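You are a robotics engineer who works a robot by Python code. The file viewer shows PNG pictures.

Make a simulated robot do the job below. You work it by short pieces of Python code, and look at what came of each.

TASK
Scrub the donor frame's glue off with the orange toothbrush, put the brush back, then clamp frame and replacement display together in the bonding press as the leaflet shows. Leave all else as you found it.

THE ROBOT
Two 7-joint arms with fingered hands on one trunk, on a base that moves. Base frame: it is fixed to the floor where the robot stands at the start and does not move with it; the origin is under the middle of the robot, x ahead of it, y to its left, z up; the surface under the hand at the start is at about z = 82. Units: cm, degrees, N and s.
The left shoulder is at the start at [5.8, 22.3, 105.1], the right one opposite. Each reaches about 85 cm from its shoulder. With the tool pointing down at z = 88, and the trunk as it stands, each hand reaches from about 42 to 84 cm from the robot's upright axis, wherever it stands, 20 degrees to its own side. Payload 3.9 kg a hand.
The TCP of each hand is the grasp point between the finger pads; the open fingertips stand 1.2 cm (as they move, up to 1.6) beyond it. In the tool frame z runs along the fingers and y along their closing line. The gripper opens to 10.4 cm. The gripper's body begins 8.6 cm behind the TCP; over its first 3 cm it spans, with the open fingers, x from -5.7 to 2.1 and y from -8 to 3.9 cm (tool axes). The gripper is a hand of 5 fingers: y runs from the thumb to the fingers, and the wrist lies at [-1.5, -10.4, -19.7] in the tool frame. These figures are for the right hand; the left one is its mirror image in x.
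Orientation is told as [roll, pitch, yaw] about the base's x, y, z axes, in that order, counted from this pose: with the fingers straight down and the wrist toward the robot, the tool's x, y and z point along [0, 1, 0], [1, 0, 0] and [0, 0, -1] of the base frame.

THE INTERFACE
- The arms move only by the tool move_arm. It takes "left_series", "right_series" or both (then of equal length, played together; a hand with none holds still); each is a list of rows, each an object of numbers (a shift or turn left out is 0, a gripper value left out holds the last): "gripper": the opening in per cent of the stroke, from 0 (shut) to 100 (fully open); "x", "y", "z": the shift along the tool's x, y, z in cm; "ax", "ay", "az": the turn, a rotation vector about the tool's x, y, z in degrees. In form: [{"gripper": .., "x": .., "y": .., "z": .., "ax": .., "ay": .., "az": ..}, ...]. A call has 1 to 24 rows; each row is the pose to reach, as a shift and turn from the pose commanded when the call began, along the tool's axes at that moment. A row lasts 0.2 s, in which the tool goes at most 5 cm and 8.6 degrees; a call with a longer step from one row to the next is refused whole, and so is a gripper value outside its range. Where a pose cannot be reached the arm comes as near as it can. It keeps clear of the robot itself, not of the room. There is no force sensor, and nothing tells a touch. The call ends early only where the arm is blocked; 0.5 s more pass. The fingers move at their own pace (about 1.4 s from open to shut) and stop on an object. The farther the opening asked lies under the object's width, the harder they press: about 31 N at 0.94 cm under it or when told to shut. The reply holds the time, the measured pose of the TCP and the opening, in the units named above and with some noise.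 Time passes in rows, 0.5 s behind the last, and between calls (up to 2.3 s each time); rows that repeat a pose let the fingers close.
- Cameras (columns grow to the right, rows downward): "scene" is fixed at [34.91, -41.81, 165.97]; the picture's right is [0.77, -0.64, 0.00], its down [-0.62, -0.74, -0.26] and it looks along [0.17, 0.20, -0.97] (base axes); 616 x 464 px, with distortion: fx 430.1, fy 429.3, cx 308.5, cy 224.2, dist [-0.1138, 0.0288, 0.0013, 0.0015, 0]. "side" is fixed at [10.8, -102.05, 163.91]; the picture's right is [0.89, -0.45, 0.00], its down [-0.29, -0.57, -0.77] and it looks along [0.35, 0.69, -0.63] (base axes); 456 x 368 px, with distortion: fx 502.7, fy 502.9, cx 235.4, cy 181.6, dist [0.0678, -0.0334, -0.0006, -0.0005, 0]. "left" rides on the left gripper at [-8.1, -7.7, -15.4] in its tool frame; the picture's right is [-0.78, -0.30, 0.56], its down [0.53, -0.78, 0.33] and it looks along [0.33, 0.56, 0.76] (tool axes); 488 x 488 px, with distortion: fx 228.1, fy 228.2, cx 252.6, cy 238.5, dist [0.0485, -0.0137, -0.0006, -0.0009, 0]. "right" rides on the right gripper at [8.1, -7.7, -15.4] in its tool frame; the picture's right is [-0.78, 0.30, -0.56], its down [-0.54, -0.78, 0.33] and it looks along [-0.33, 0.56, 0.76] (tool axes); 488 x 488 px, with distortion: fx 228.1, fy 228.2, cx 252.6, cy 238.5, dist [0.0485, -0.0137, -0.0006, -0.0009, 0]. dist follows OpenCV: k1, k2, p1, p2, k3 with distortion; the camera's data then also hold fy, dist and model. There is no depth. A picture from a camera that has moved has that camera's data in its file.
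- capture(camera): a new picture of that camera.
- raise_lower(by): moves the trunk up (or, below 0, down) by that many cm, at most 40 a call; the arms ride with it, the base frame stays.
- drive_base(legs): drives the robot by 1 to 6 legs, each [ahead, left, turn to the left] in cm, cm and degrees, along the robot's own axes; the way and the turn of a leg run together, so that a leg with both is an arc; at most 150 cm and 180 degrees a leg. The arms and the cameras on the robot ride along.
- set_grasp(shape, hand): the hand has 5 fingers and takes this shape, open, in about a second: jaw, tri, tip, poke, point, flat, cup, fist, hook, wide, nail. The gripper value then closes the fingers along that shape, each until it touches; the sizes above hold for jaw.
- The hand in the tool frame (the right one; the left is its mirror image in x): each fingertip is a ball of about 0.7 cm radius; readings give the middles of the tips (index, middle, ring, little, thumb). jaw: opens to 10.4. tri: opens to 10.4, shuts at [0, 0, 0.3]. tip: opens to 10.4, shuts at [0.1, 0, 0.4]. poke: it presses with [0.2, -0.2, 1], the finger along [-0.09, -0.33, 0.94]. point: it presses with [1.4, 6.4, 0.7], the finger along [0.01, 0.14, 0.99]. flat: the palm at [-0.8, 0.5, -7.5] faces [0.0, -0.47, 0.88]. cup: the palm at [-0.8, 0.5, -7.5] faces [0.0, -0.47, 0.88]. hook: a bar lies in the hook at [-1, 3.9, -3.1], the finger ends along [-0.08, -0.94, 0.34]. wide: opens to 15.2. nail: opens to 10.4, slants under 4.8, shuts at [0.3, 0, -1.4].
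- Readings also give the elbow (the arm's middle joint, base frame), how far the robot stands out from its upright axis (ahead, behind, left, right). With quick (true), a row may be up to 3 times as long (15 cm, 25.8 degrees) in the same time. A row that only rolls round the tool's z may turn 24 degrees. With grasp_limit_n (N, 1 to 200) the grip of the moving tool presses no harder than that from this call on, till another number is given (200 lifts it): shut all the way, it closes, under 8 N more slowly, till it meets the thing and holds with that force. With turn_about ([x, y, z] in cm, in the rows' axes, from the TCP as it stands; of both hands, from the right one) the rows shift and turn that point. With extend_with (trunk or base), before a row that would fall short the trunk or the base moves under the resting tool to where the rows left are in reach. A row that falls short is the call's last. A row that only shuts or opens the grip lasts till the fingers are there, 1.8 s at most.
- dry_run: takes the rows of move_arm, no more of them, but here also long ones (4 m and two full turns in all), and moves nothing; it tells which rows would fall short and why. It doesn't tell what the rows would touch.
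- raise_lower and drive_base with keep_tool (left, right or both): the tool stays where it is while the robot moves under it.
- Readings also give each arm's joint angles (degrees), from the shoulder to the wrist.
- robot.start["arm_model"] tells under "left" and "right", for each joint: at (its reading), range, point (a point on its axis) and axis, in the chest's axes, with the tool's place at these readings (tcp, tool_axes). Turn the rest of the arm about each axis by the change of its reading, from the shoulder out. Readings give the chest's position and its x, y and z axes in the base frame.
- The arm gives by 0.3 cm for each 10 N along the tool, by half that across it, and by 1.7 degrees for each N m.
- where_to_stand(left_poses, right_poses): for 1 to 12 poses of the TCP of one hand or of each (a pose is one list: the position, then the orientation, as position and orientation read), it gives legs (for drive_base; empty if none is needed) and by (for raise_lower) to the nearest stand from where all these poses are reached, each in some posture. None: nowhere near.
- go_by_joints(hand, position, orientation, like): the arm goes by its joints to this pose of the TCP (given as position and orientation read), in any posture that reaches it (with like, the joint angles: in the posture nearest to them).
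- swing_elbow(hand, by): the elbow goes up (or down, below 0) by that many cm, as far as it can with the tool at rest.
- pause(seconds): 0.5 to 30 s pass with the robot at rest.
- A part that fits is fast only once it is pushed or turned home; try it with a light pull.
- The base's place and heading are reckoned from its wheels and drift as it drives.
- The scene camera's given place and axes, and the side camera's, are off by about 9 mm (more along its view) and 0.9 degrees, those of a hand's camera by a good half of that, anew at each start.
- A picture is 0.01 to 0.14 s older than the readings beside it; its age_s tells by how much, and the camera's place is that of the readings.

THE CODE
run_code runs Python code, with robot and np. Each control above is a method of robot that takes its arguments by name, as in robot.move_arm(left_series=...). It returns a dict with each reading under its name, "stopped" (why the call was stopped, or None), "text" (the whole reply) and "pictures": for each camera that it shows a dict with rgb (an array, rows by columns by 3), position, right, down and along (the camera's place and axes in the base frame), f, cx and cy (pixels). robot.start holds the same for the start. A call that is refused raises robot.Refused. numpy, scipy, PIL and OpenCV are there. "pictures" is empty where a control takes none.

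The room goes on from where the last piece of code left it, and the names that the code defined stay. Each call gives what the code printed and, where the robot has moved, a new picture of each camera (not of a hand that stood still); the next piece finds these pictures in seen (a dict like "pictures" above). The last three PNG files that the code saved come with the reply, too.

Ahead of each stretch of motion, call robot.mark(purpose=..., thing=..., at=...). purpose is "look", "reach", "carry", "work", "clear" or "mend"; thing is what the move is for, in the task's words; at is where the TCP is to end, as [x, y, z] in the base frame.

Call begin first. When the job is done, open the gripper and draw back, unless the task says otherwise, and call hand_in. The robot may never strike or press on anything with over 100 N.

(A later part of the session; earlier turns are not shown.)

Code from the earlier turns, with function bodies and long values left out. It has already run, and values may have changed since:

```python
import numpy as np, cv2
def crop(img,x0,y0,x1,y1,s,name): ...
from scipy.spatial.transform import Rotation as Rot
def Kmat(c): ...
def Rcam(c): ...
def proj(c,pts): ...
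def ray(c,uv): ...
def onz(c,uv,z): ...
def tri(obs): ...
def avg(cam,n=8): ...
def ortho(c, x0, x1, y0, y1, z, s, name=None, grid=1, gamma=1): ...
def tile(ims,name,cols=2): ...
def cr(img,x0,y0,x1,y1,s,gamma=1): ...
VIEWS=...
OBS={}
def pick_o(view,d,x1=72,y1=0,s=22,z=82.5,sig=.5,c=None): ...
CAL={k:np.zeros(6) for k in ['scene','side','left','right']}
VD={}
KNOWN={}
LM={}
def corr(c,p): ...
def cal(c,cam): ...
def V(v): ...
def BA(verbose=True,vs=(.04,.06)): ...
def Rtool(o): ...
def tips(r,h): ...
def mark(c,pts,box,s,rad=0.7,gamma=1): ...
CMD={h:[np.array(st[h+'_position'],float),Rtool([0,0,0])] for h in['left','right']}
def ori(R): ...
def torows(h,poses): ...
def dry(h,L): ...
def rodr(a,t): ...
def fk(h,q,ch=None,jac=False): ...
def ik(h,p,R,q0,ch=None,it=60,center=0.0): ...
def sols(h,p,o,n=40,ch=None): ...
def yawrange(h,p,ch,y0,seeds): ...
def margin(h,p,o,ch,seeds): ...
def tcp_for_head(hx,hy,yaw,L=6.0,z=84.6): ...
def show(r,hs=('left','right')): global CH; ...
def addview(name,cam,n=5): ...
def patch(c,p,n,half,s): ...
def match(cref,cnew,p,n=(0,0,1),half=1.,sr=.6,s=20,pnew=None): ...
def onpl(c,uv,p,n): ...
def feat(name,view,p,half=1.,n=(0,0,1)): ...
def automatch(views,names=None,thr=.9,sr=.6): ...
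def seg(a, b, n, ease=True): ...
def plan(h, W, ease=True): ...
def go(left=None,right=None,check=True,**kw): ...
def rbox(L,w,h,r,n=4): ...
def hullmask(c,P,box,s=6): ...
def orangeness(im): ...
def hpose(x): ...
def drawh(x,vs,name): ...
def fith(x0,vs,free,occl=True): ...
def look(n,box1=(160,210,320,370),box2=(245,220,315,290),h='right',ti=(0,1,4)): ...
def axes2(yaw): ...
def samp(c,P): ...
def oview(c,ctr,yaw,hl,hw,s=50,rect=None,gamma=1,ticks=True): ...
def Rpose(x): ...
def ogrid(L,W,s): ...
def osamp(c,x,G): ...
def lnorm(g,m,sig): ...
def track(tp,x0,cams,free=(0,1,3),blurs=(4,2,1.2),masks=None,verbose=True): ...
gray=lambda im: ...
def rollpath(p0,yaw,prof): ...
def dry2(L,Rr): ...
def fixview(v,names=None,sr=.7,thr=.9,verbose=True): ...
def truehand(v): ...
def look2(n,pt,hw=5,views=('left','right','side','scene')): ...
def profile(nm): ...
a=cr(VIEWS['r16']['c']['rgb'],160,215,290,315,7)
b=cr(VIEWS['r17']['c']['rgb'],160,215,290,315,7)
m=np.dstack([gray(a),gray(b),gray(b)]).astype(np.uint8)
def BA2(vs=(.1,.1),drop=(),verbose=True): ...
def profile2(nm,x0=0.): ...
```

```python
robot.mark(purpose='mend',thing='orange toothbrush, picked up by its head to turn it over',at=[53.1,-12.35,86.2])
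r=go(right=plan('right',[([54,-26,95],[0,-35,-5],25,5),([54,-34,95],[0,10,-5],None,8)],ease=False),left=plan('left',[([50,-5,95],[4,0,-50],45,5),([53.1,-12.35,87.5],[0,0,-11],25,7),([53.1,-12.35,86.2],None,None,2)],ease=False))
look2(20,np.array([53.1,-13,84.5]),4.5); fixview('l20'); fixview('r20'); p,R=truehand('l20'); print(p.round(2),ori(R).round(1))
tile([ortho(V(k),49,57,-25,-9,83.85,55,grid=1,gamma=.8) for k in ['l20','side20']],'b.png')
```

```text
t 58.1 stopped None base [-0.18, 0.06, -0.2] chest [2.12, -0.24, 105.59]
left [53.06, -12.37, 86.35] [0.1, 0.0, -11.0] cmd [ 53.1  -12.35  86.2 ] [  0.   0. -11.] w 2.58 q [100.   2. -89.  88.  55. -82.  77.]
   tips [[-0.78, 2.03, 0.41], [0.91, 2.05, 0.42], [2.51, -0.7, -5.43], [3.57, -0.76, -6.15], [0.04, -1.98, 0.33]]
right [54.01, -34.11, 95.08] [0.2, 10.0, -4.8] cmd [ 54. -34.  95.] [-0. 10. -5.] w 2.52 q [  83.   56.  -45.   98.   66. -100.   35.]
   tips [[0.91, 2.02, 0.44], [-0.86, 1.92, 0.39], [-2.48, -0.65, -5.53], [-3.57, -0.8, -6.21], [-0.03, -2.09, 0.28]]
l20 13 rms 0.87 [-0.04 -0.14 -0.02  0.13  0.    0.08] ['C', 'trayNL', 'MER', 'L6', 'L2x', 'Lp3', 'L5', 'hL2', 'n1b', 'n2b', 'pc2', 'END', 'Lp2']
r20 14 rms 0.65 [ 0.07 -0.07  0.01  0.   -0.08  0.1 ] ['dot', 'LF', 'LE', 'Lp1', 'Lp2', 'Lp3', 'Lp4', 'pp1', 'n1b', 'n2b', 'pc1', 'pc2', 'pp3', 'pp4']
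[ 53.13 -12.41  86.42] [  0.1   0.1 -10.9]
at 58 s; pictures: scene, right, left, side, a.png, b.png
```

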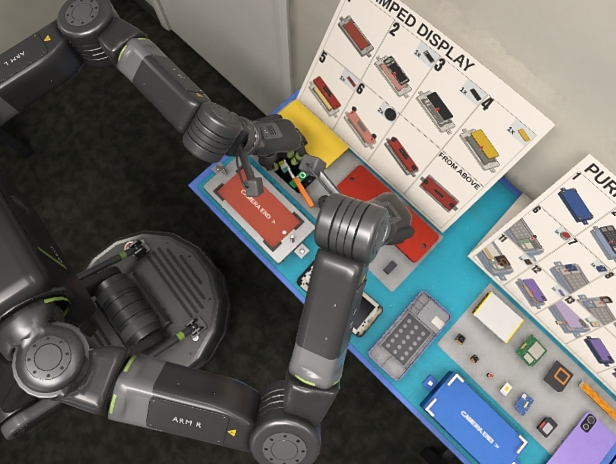

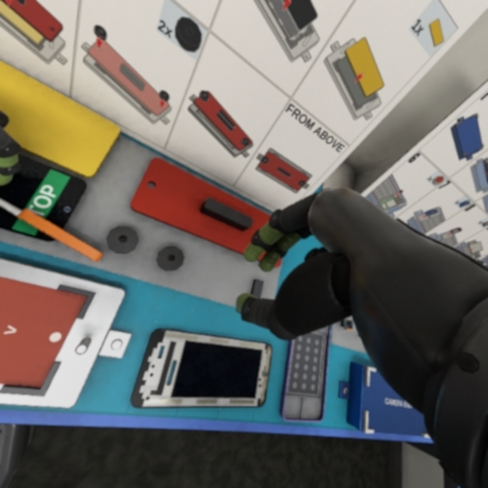

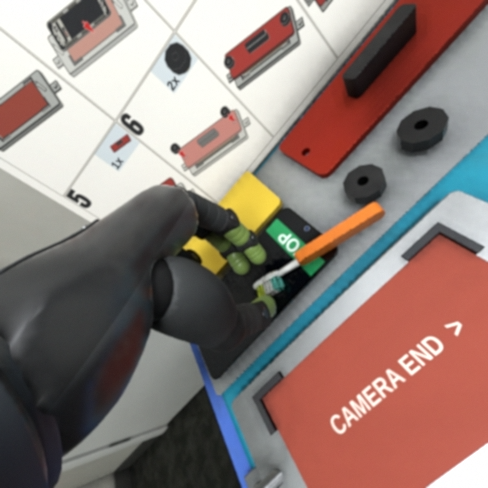

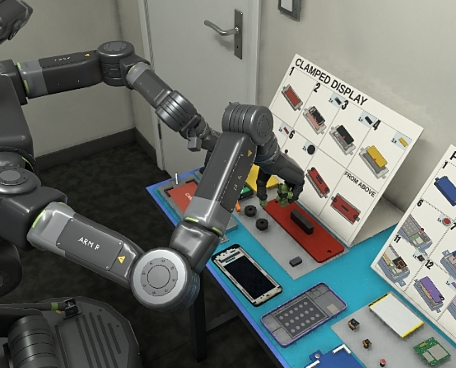

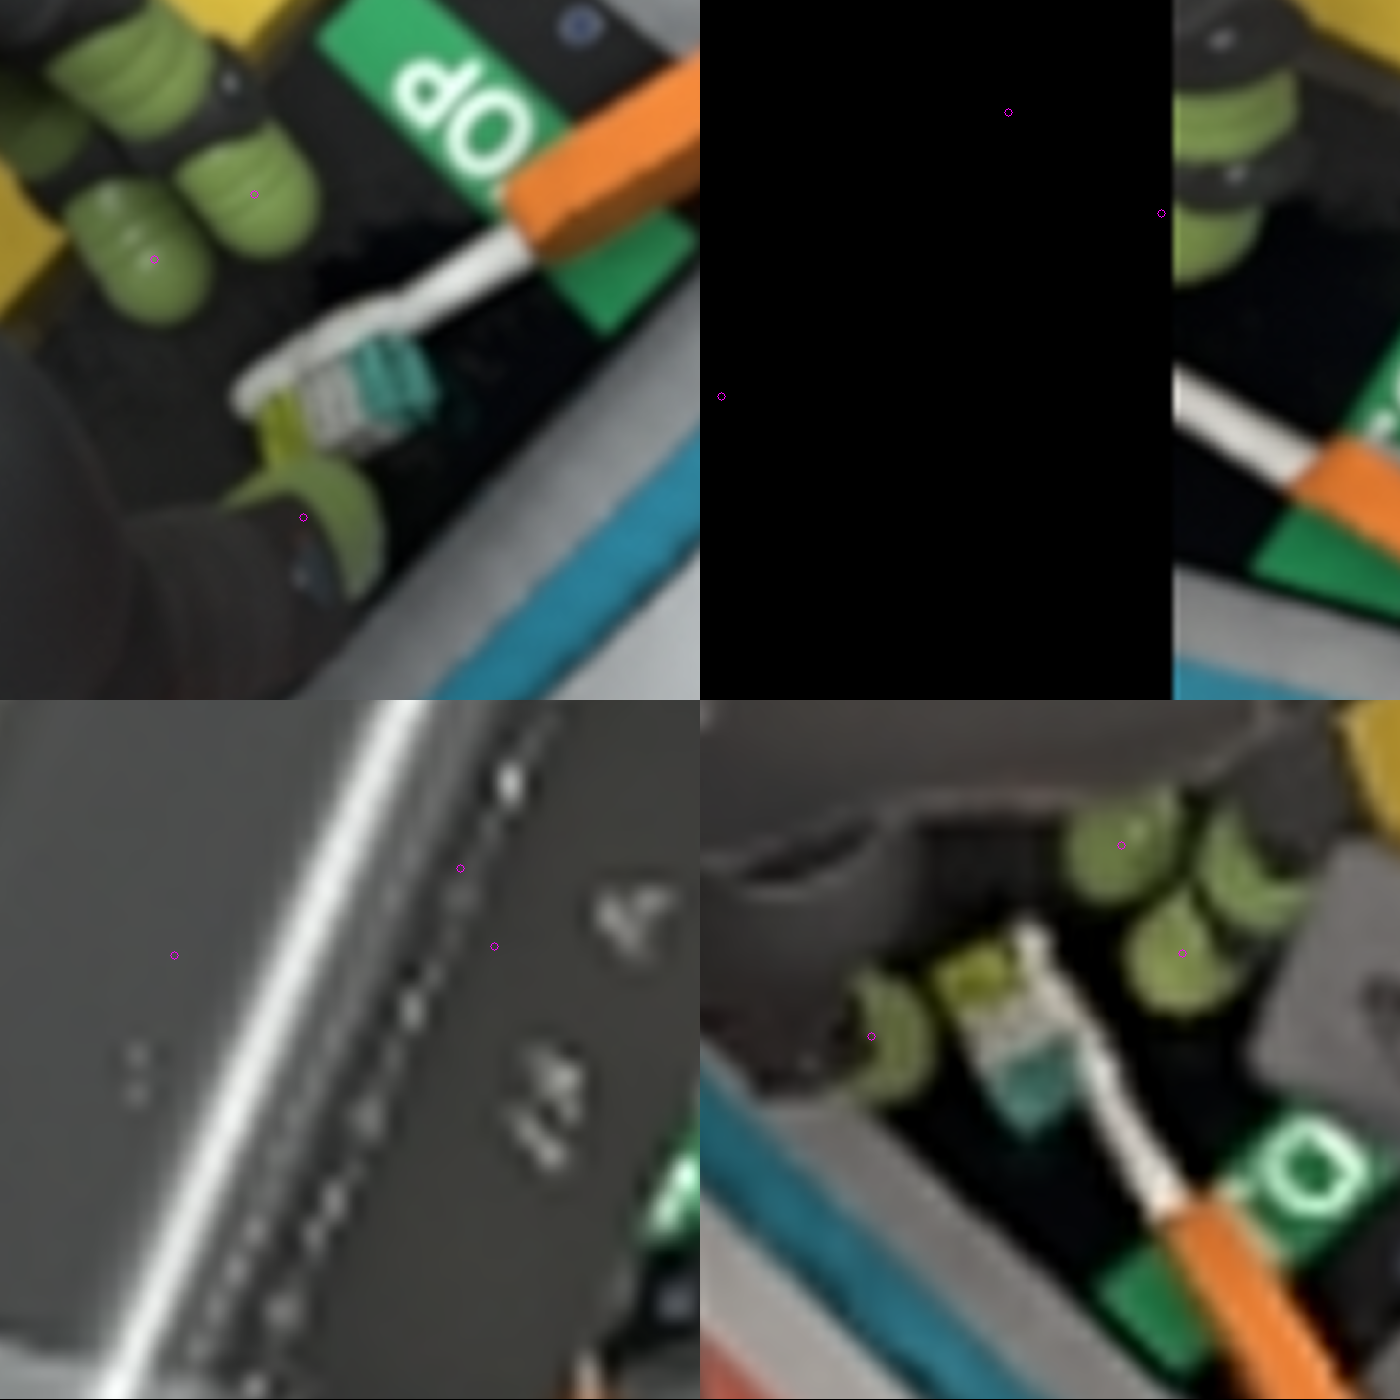

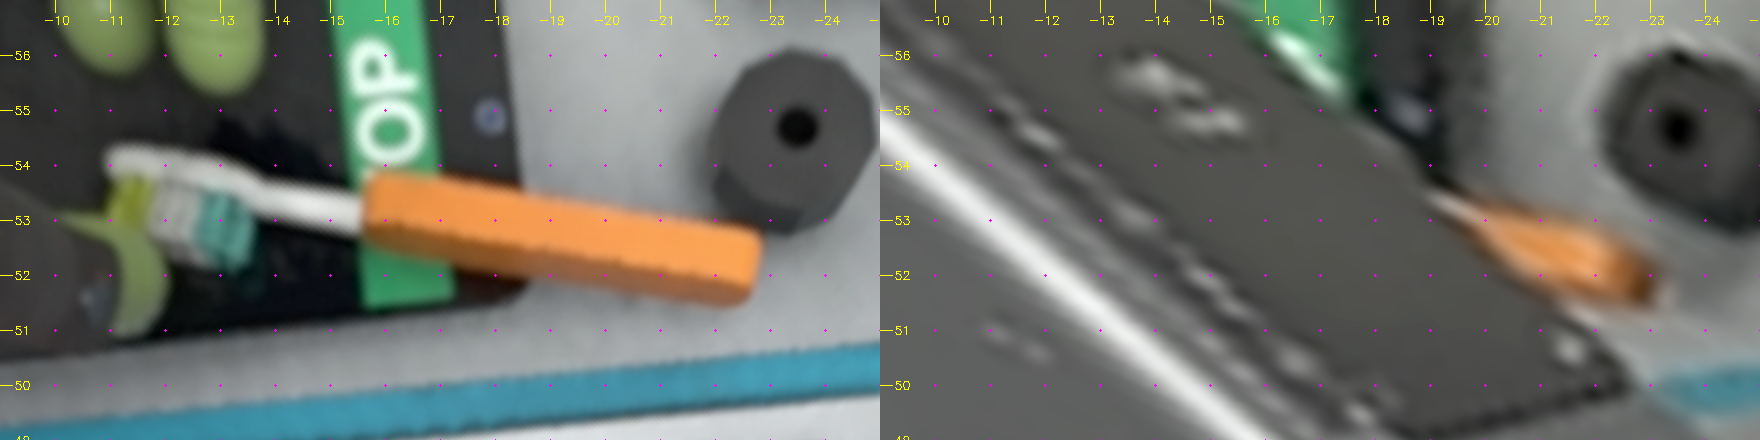

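```python
r=go(left=plan('left',[([53.1,-12.15,84.2],None,None,4)]))
look2(21,np.array([53.1,-13,84.2]),4.5,('left','scene')); fixview('l21'); p,R=truehand('l21'); print(p.round(2),ori(R).round(1))
```

```text
t 59.4 stopped None base [-0.18, 0.06, -0.2] chest [2.1, -0.23, 105.6]
left [52.99, -12.25, 84.55] [0.0, -0.1, -11.1] cmd [ 53.1  -12.15  84.2 ] [  0.   0. -11.] w 2.6 q [ 98.   2. -90.  88.  53. -81.  78.]
   tips [[-0.78, 2.03, 0.41], [0.91, 2.05, 0.42], [2.51, -0.7, -5.43], [3.57, -0.76, -6.15], [-0.09, -2.07, 0.29]]
l21 8 rms 0.36 [ 0.07 -0.22  0.1   0.09  0.08  0.03] ['C', 'MER', 'L6', 'Lp3', 'L5', 'hL2', 'n1b', 'n2b']
[ 53.15 -12.39  84.52] [  0.1  -0.1 -11. ]
at 59 s; pictures: scene, left, side, a.png
```

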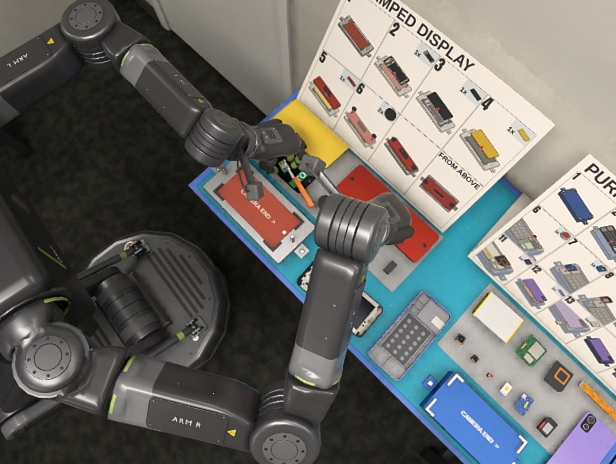

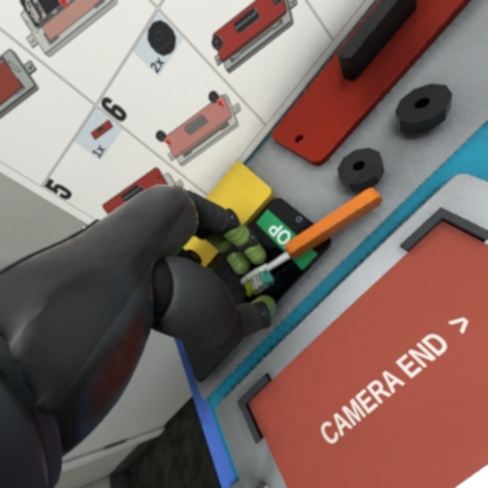

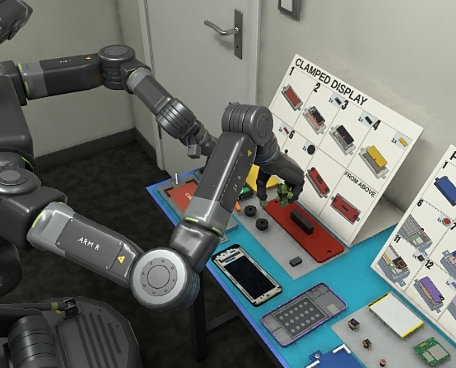

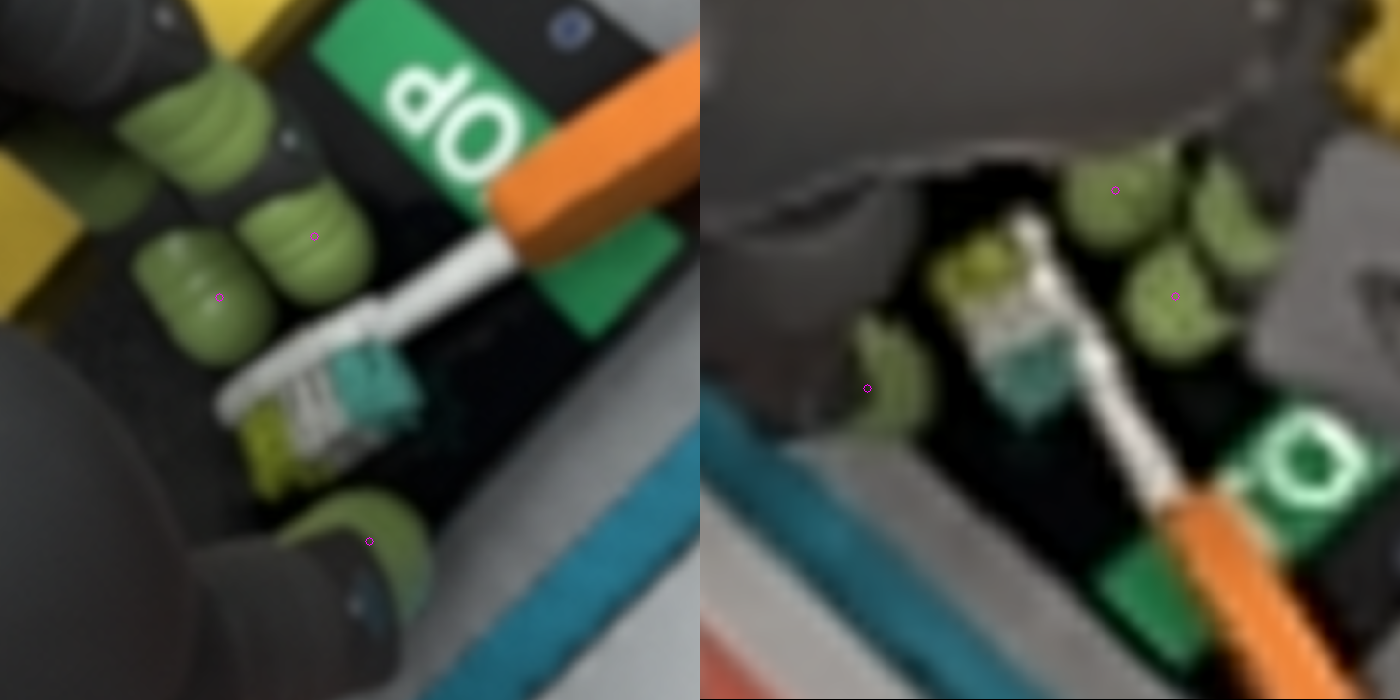

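```python
r=go(left=plan('left',[([53.1,-12.15,84.5],None,None,1),([52.45,-11.9,84.5],None,None,2),([52.45,-11.9,84.15],None,None,2),(None,None,None,2)]))
r=go(left=plan('left',[(None,None,0,1),(None,None,0,2)]),grasp_limit_n=6)
look2(22,np.array([53.1,-13,84.2]),4.5,('left','scene')); fixview('l22'); p,R=truehand('l22'); print(p.round(2),ori(R).round(1))
```

```text
t 61.0 stopped None base [-0.18, 0.06, -0.2] chest [2.09, -0.23, 105.6]
left [52.38, -11.8, 84.35] [0.0, -0.3, -11.2] cmd [ 52.45 -11.9   84.15] [  0.   0. -11.] w 2.65 q [ 98.   3. -90.  90.  52. -82.  79.]
   tips [[-0.96, 1.98, 0.29], [0.91, 2.05, 0.42], [2.51, -0.7, -5.43], [3.57, -0.76, -6.15], [-0.09, -2.07, 0.29]]
t 62.8 stopped None base [-0.18, 0.06, -0.2] chest [2.11, -0.23, 105.59]
left [52.41, -11.77, 84.34] [0.0, -0.3, -11.1] cmd [ 52.45 -11.9   84.15] [  0.   0. -11.] w 0.92 q [ 98.   3. -90.  90.  52. -82.  79.]
   tips [[-0.83, 1.04, 0.41], [0.86, 0.94, 0.4], [2.48, -0.67, -6.02], [3.57, -0.88, -6.61], [0.04, -1.39, 0.25]]
l22 9 rms 0.37 [-0.11 -0.2   0.04  0.17  0.07  0.01] ['C', 'MER', 'L6', 'Lp3', 'L5', 'hL2', 'n1b', 'n2b', 'END']
[ 52.59 -11.77  84.44] [  0.1  -0.2 -11. ]
at 63 s; pictures: scene, left, side, a.png
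```

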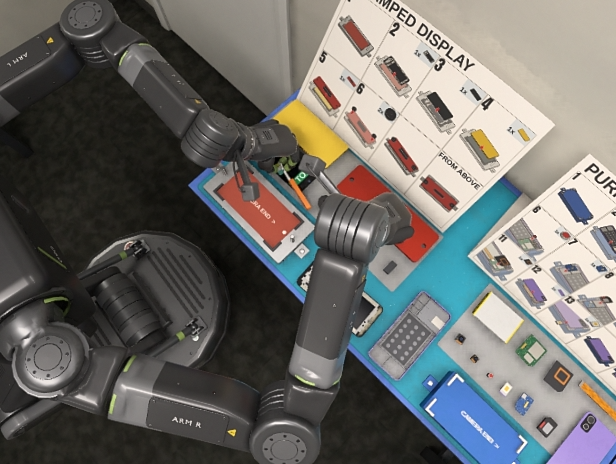

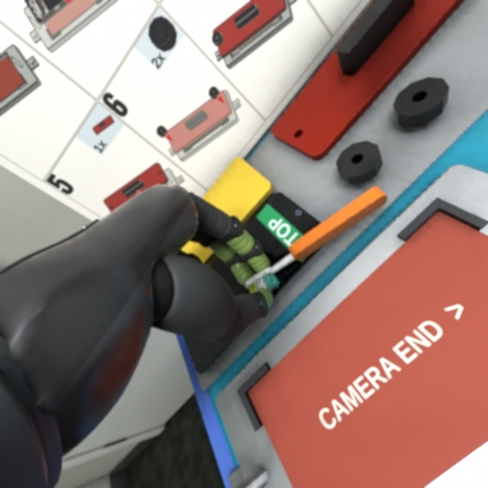

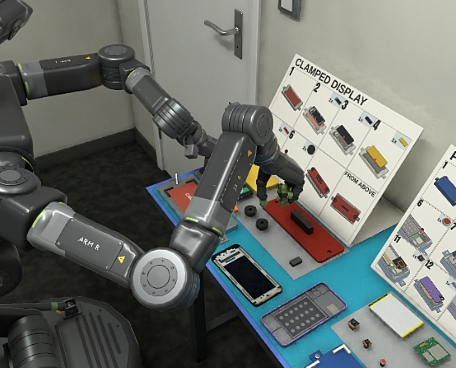

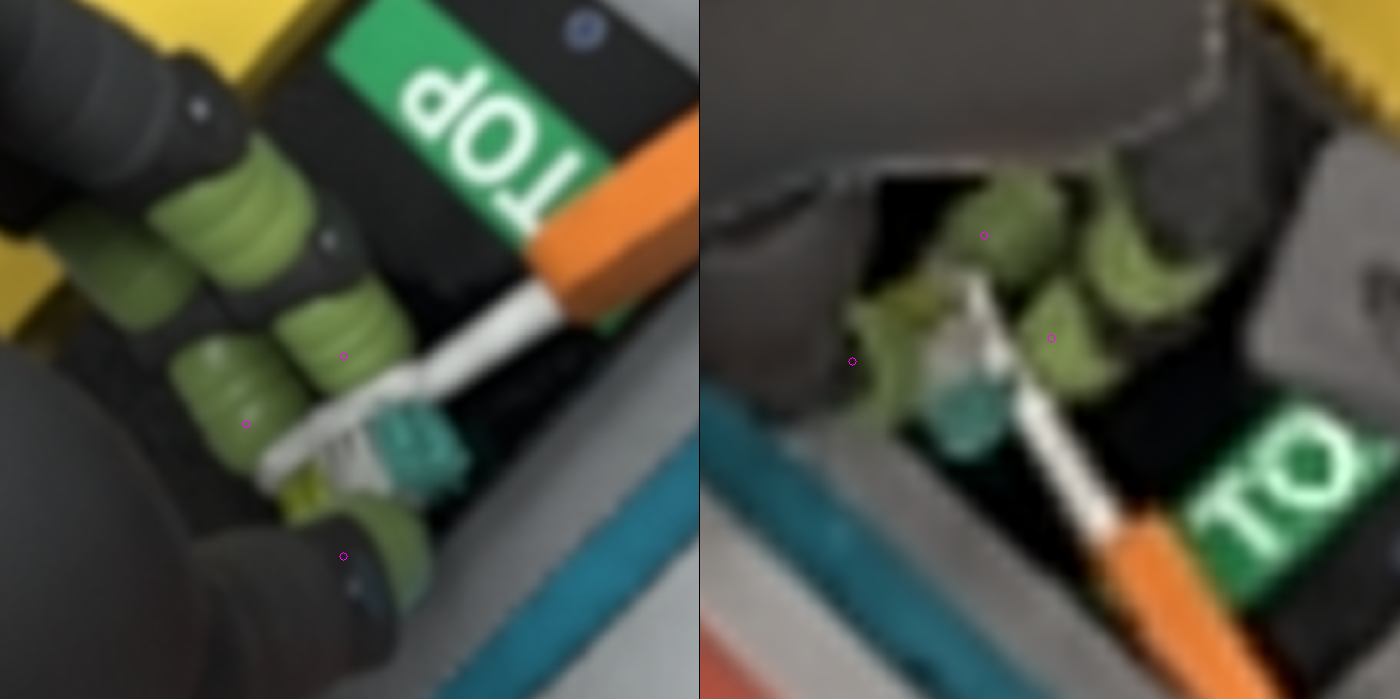

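```python
r=go(left=plan('left',[([52.45,-11.9,86.2],None,None,4)],ease=False))
look2(23,np.array([52.5,-14,86]),6,('left','scene')); fixview('l23')
a=cr(VIEWS['l22']['c']['rgb'],220,170,400,310,5); b=cr(VIEWS['l23']['c']['rgb'],220,170,400,310,5)
tile([a,b,np.dstack([a[...,0],b[...,0],b[...,0]]),cr(VIEWS['r20']['c']['rgb'],0,130,180,270,5)*0+cr(V('r20')['rgb'],0,130,180,270,5)],'b.png')
```

```text
t 64.0 stopped None base [-0.18, 0.06, -0.2] chest [2.03, -0.16, 105.76]
left [52.23, -11.85, 86.2] [0.1, 0.0, -11.1] cmd [ 52.45 -11.9   86.2 ] [  0.   0. -11.] w 0.92 q [100.   3. -89.  90.  54. -83.  78.]
   tips [[-0.83, 1.04, 0.41], [0.86, 0.94, 0.4], [2.5, -0.51, -6.52], [3.73, -0.5, -6.98], [0.04, -1.39, 0.25]]
l23 10 rms 0.28 [-0.14 -0.05  0.09  0.18  0.04 -0.04] ['C', 'END', 'MER', 'L6', 'L2x', 'Lp3', 'L5', 'hL2', 'n1b', 'n2b']
at 64 s; pictures: scene, left, side, a.png, b.png
```

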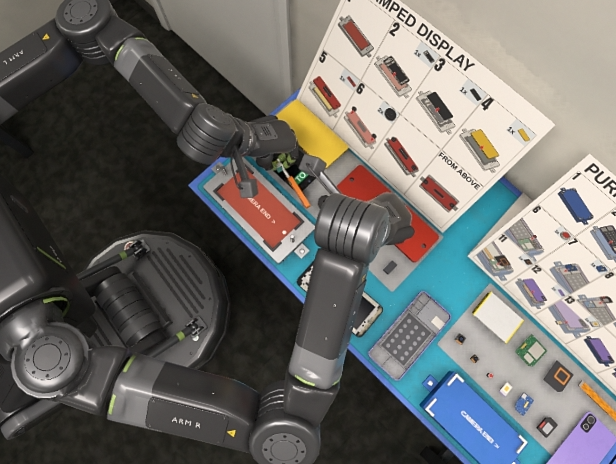

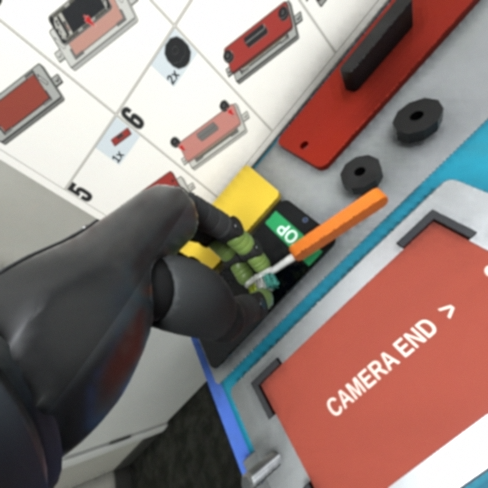

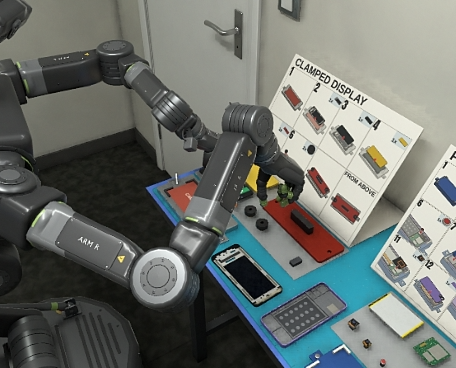

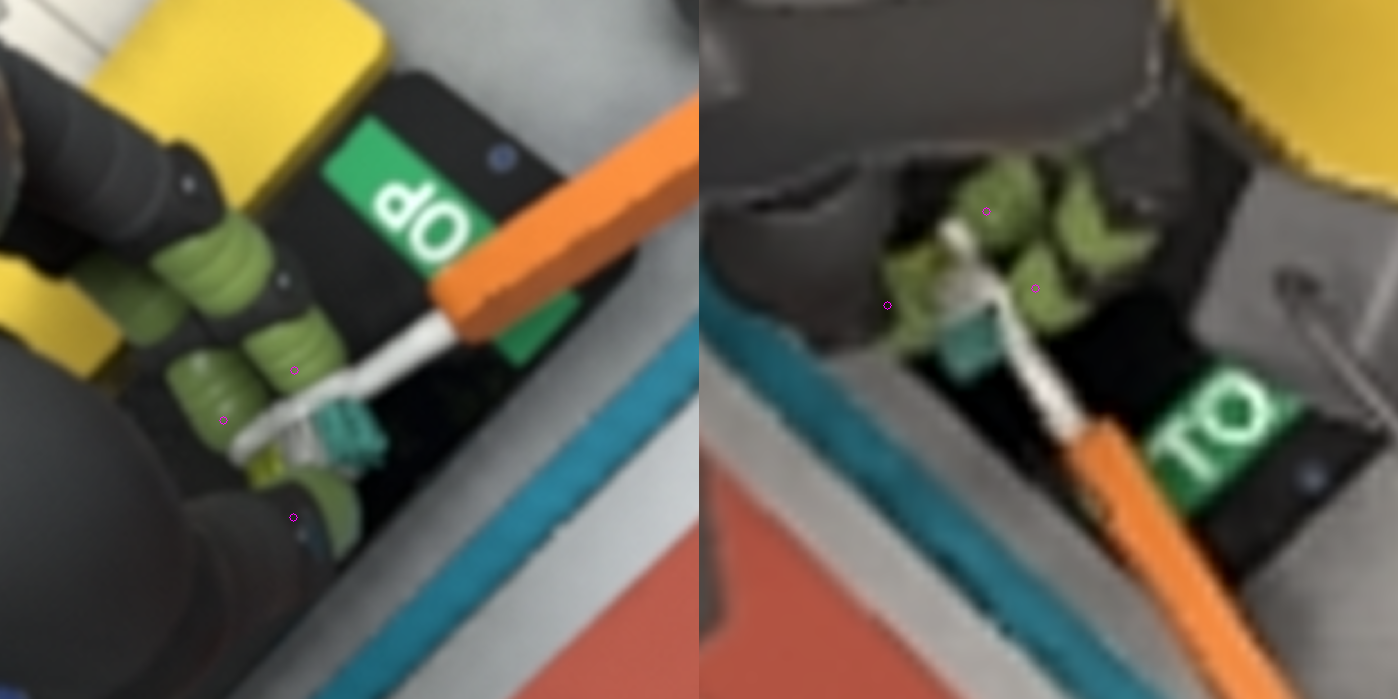

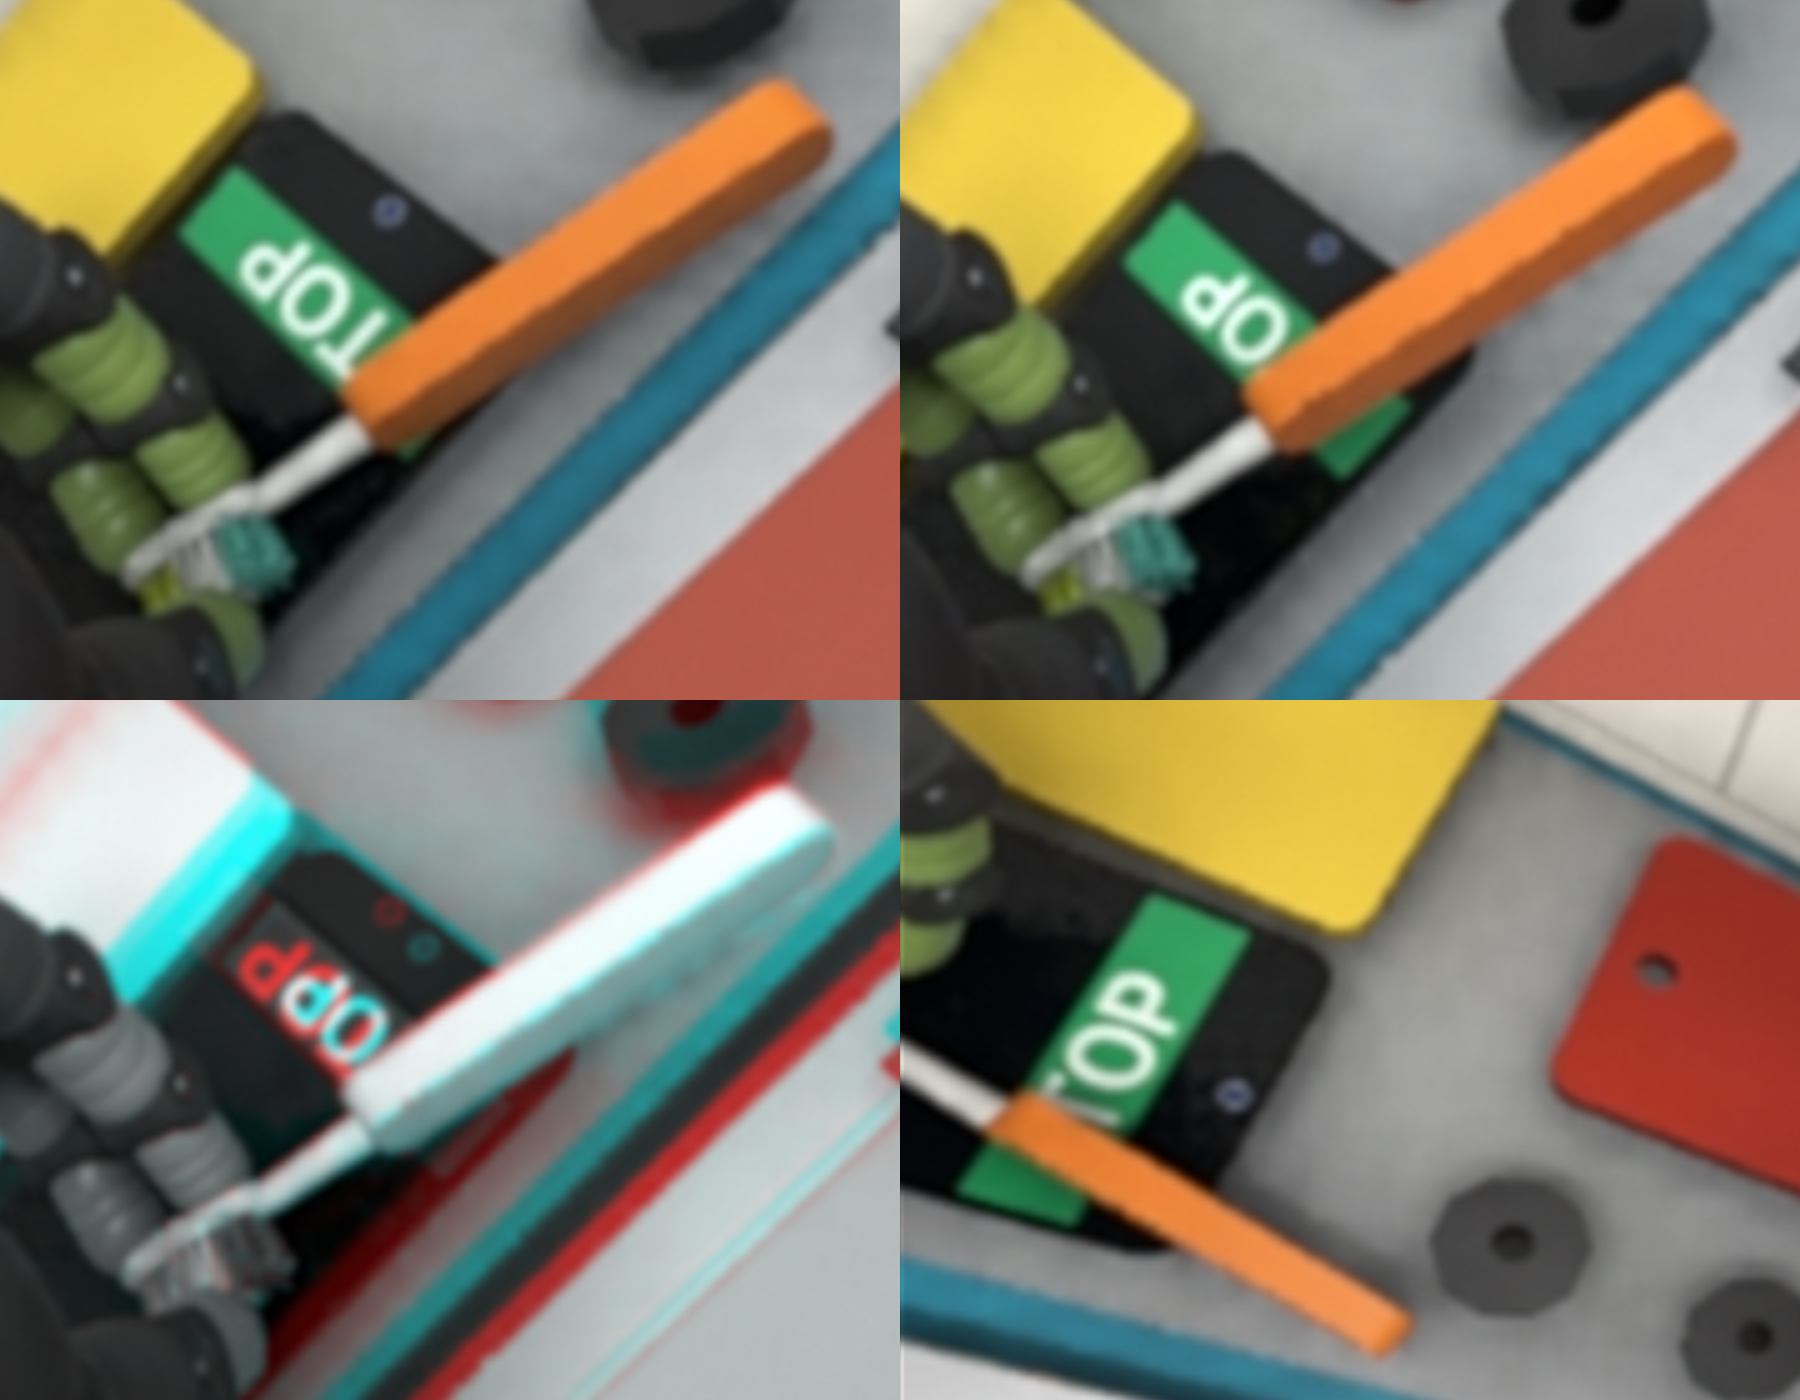

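```python
def hpose(x): return rbox(x[6],x[7],x[8],.2)@Rot.from_euler('yxz',[x[4],x[3],x[5]],degrees=True).as_matrix().T+x[:3]
xb=fith(np.array([51.7,-18.9,85.6,0,90,-9,7.05,1.4,.9]),['l23','scene23'],[0,1,2,3,4,5]); print(xb.round(2))
p,R=truehand('l23'); Rb=Rot.from_euler('yxz',[xb[4],xb[3],xb[5]],degrees=True).as_matrix()
hb=R.T@(xb[:3]-p); ab=R.T@Rb[:,1]; print(hb.round(2),ab.round(3))
drawh(xb,['l23','scene23'],'b.png')
PSI=-8; pL2=np.array([53,-15,89.5]); RL2=Rtool([0,-60,PSI])
def rgrip(pL,RL,hb,ab,pitchlike):
    a=RL@ab; g=pL+RL@hb+1.5*a; z=-RL[:,1]; z=z-a*(z@a); z/=np.linalg.norm(z); Rr=np.array([a,np.cross(z,a),z]).T
    return g-.3*z,Rr
pR2,RR2=rgrip(pL2,RL2,hb,ab,30); print(pR2,ori(RR2))
```

```text
[ 51.59 -19.07  85.54   0.94  91.26  -6.92   7.05   1.4    0.9 ]
[-7.36  0.67  0.66] [ 0.997 -0.072 -0.013]
[ 53.16440211 -20.92067381  89.93087133] [-3.69127866 29.99737489 -7.16651423]
at 64 s; pictures: b.png
```

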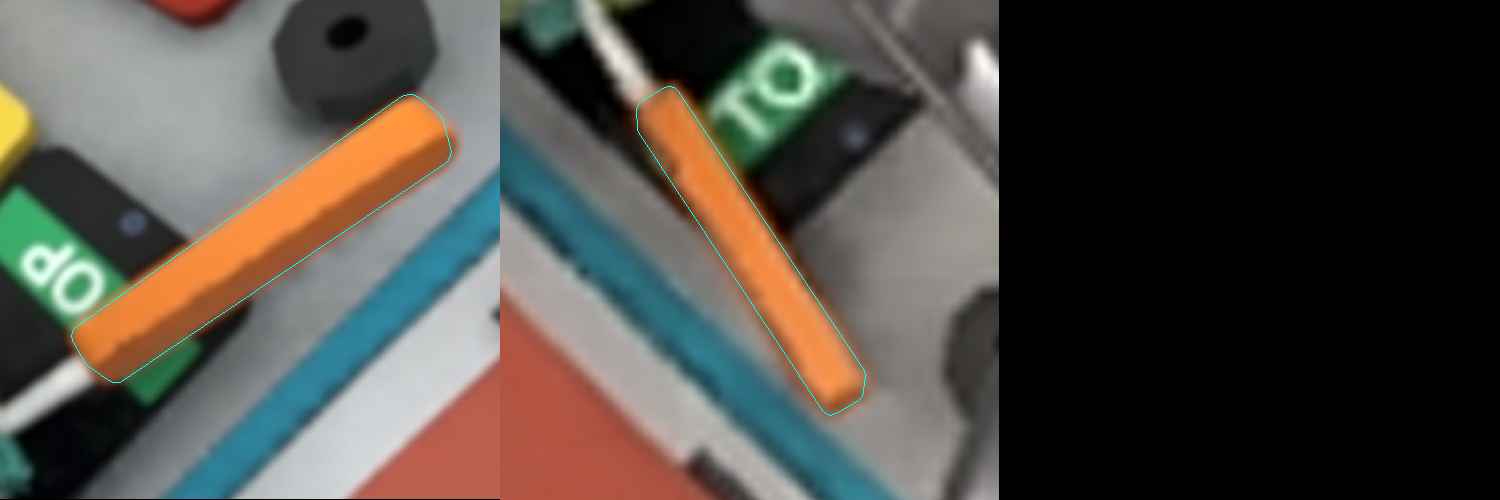

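```python
robot.mark(purpose='mend',thing='orange toothbrush, handed to the right hand bristles down',at=pR2.round(1).tolist())
r=go(left=plan('left',[([52.6,-13,88.5],[0,-15,-10],None,2),(pL2,RL2,None,6),(None,None,None,1)],ease=False),right=plan('right',[([55,-27,94.5],[-2,23,-6],28,4),(pR2-1.9*RR2[:,2],RR2,None,5)],ease=False))
look2(24,pR2,5.5); fixview('l24'); fixview('r24')
for v in('l24','r24'): p,R=truehand(v); print(v,p.round(2),ori(R).round(1))
```

```text
t 66.3 stopped None base [-0.18, 0.06, -0.2] chest [2.1, -0.16, 105.65]
left [52.81, -14.99, 89.58] [0.4, -60.2, -8.2] cmd [ 53.  -15.   89.5] [  0. -60.  -8.] w 0.92 q [  91.   -5. -109.  100.  -16. -102.  105.]
   tips [[-0.83, 1.04, 0.41], [0.86, 0.94, 0.4], [2.5, -0.51, -6.52], [3.73, -0.5, -6.98], [0.04, -1.39, 0.25]]
right [54.1, -20.92, 91.67] [-3.4, 30.1, -7.3] cmd [ 54.12 -20.92  91.57] [-3.7 30.  -7.2] w 2.79 q [  98.   37.  -71.   83.   79. -106.   49.]
   tips [[0.91, 2.1, 0.41], [-0.87, 2.07, 0.49], [-2.48, -0.65, -5.53], [-3.57, -0.8, -6.21], [0.07, -2.22, 0.3]]
l24 7 rms 0.13 [ 0.08 -0.06 -0.04  0.11 -0.07 -0.04] ['LF', 'LE', 'Lp1', 'Lp4', 'L1x', 'Lp6', 'n1b']
r24 5 rms 0.17 [ 0.07 -0.06 -0.05 -0.01 -0.02  0.12] ['dot', 'Lp1', 'Lp2', 'Lp3', 'n1b']
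l24 [ 52.79 -15.09  89.54] [  0.4 -60.1  -8.2]
r24 [ 54.19 -20.94  91.73] [-3.4 30.1 -7.2]
at 66 s; pictures: scene, right, left, side, a.png
```

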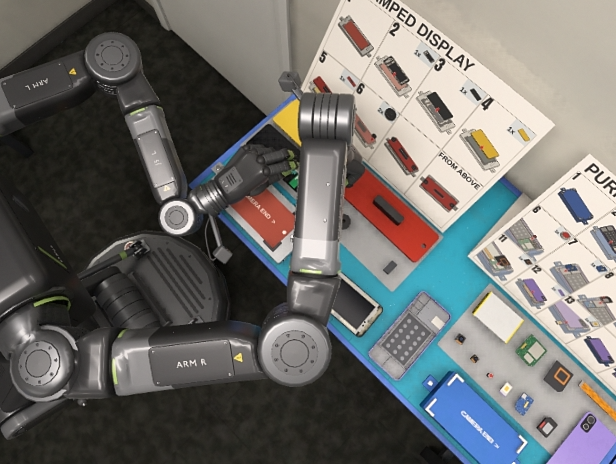

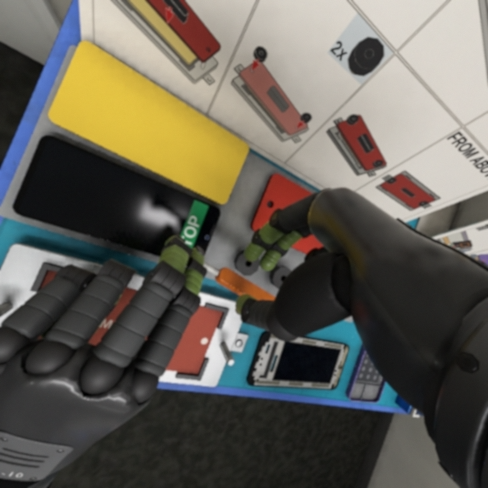

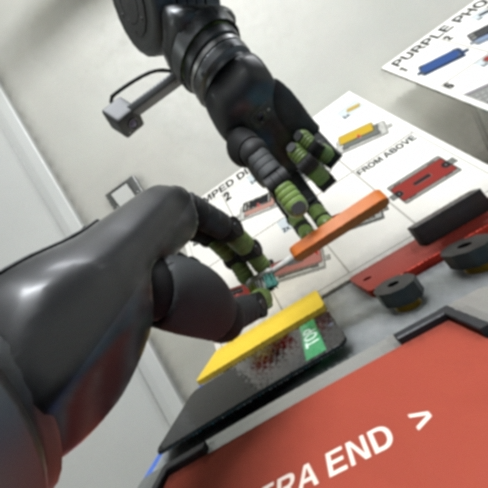

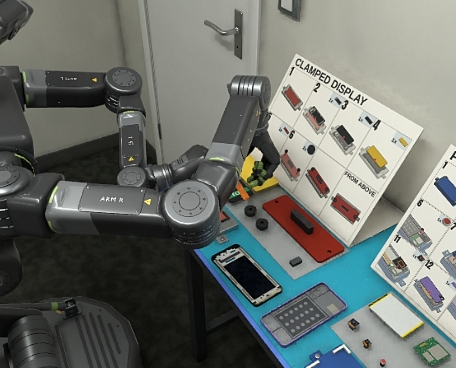

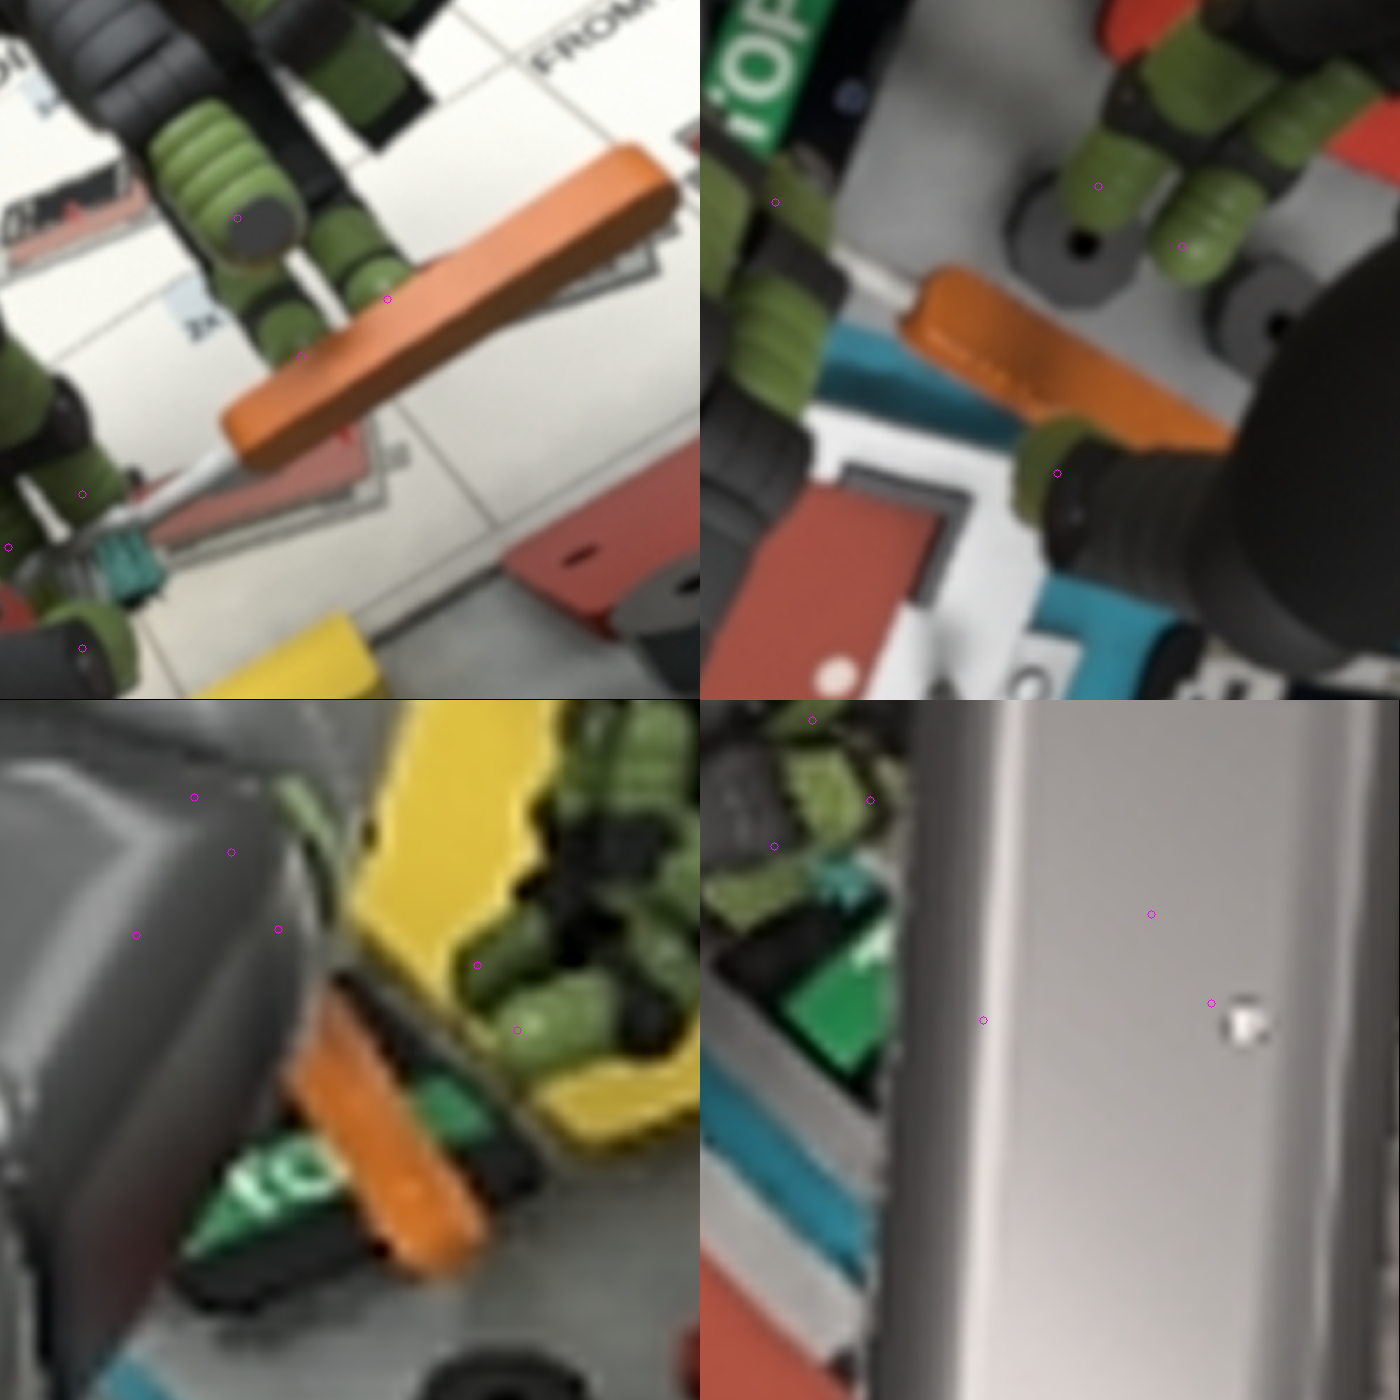

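```python
p,R=truehand('l24'); ctr=p+R@hb; a=R@ab
def toxb(ctr,a,b):
    b=b-a*(a@b); b/=np.linalg.norm(b); M=np.array([np.cross(a,-b),a,-b]).T; e=Rot.from_matrix(M).as_euler('yxz',degrees=True)
    return np.r_[ctr,e[1],e[0],e[2],7.05,1.4,.9]
x0=toxb(ctr,a,-R[:,1]); print(x0.round(2))
xb=fith(x0,['l24','r24','side24'],[0,1,2,3,4,5]); print(xb.round(2))
drawh(xb,['l24','r24','side24'],'b.png')
Rb=Rot.from_euler('yxz',[xb[4],xb[3],xb[5]],degrees=True).as_matrix(); p,R=truehand('r24')
print((R.T@(xb[:3]-p)).round(2),(R.T@Rb).round(3))
```

```text
[ 52.68 -22.51  89.77  -3.01  29.97  -5.17   7.05   1.4    0.9 ]
[ 52.73 -22.3   89.61  -1.96  14.54  -6.31   7.05   1.4    0.9 ]
[-1.39 -0.04  2.57] [[-0.01   1.    -0.021]
 [ 0.963  0.004 -0.269]
 [-0.269 -0.023 -0.963]]
at 66 s; pictures: b.png
```

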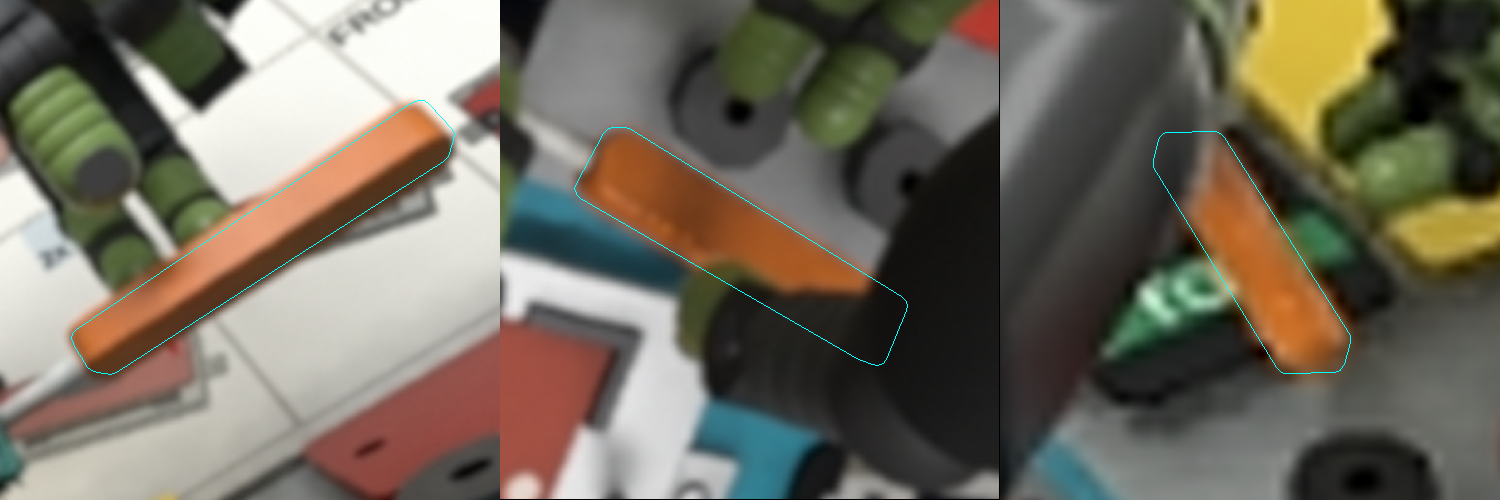

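```python
pc=CMD['right'][0]+2.25*CMD['right'][1][:,2]
r=go(right=plan('right',[(pc,Rtool([-2.8,28,-7.2]),24,3)]))
look2(25,pR2,4.5,('left','right','side')); fixview('l25'); fixview('r25')
x0=xb.copy(); x0[4]=26
xb=fith(x0,['l25','r25','side25'],[0,1,2,3,5]); print(xb.round(2))
drawh(xb,['l25','r25','side25'],'b.png')
Rb=Rot.from_euler('yxz',[xb[4],xb[3],xb[5]],degrees=True).as_matrix(); p,R=truehand('r25')
print((R.T@(xb[:3]-p)).round(2),(R.T@Rb).round(3))
```

```text
t 67.5 stopped None base [-0.18, 0.06, -0.2] chest [2.09, -0.17, 105.64]
right [52.93, -21.06, 89.67] [-2.7, 28.1, -7.3] cmd [ 52.99 -20.92  89.63] [-2.8 28.  -7.2] w 2.46 q [  96.   40.  -71.   90.   78. -103.   52.]
   tips [[0.95, 1.89, 0.4], [-0.94, 1.95, 0.36], [-2.48, -0.65, -5.53], [-3.57, -0.84, -6.14], [0.01, -2.0, 0.24]]
l25 7 rms 0.13 [ 0.1  -0.06 -0.05  0.1  -0.07 -0.03] ['LE', 'Lp1', 'L2', 'Lp4', 'L1x', 'Lp6', 'n1b']
r25 5 rms 0.44 [ 0.02 -0.06  0.07 -0.01  0.05 -0.04] ['dot', 'Lp1', 'Lp2', 'Lp3', 'hL2']
[ 53.   -22.28  89.82  -3.4   26.    -5.09   7.05   1.4    0.9 ]
[-1.22  0.04 -0.22] [[ 0.007  1.     0.024]
 [ 0.999 -0.006 -0.038]
 [-0.038  0.024 -0.999]]
at 67 s; pictures: scene, right, side, a.png, b.png
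```

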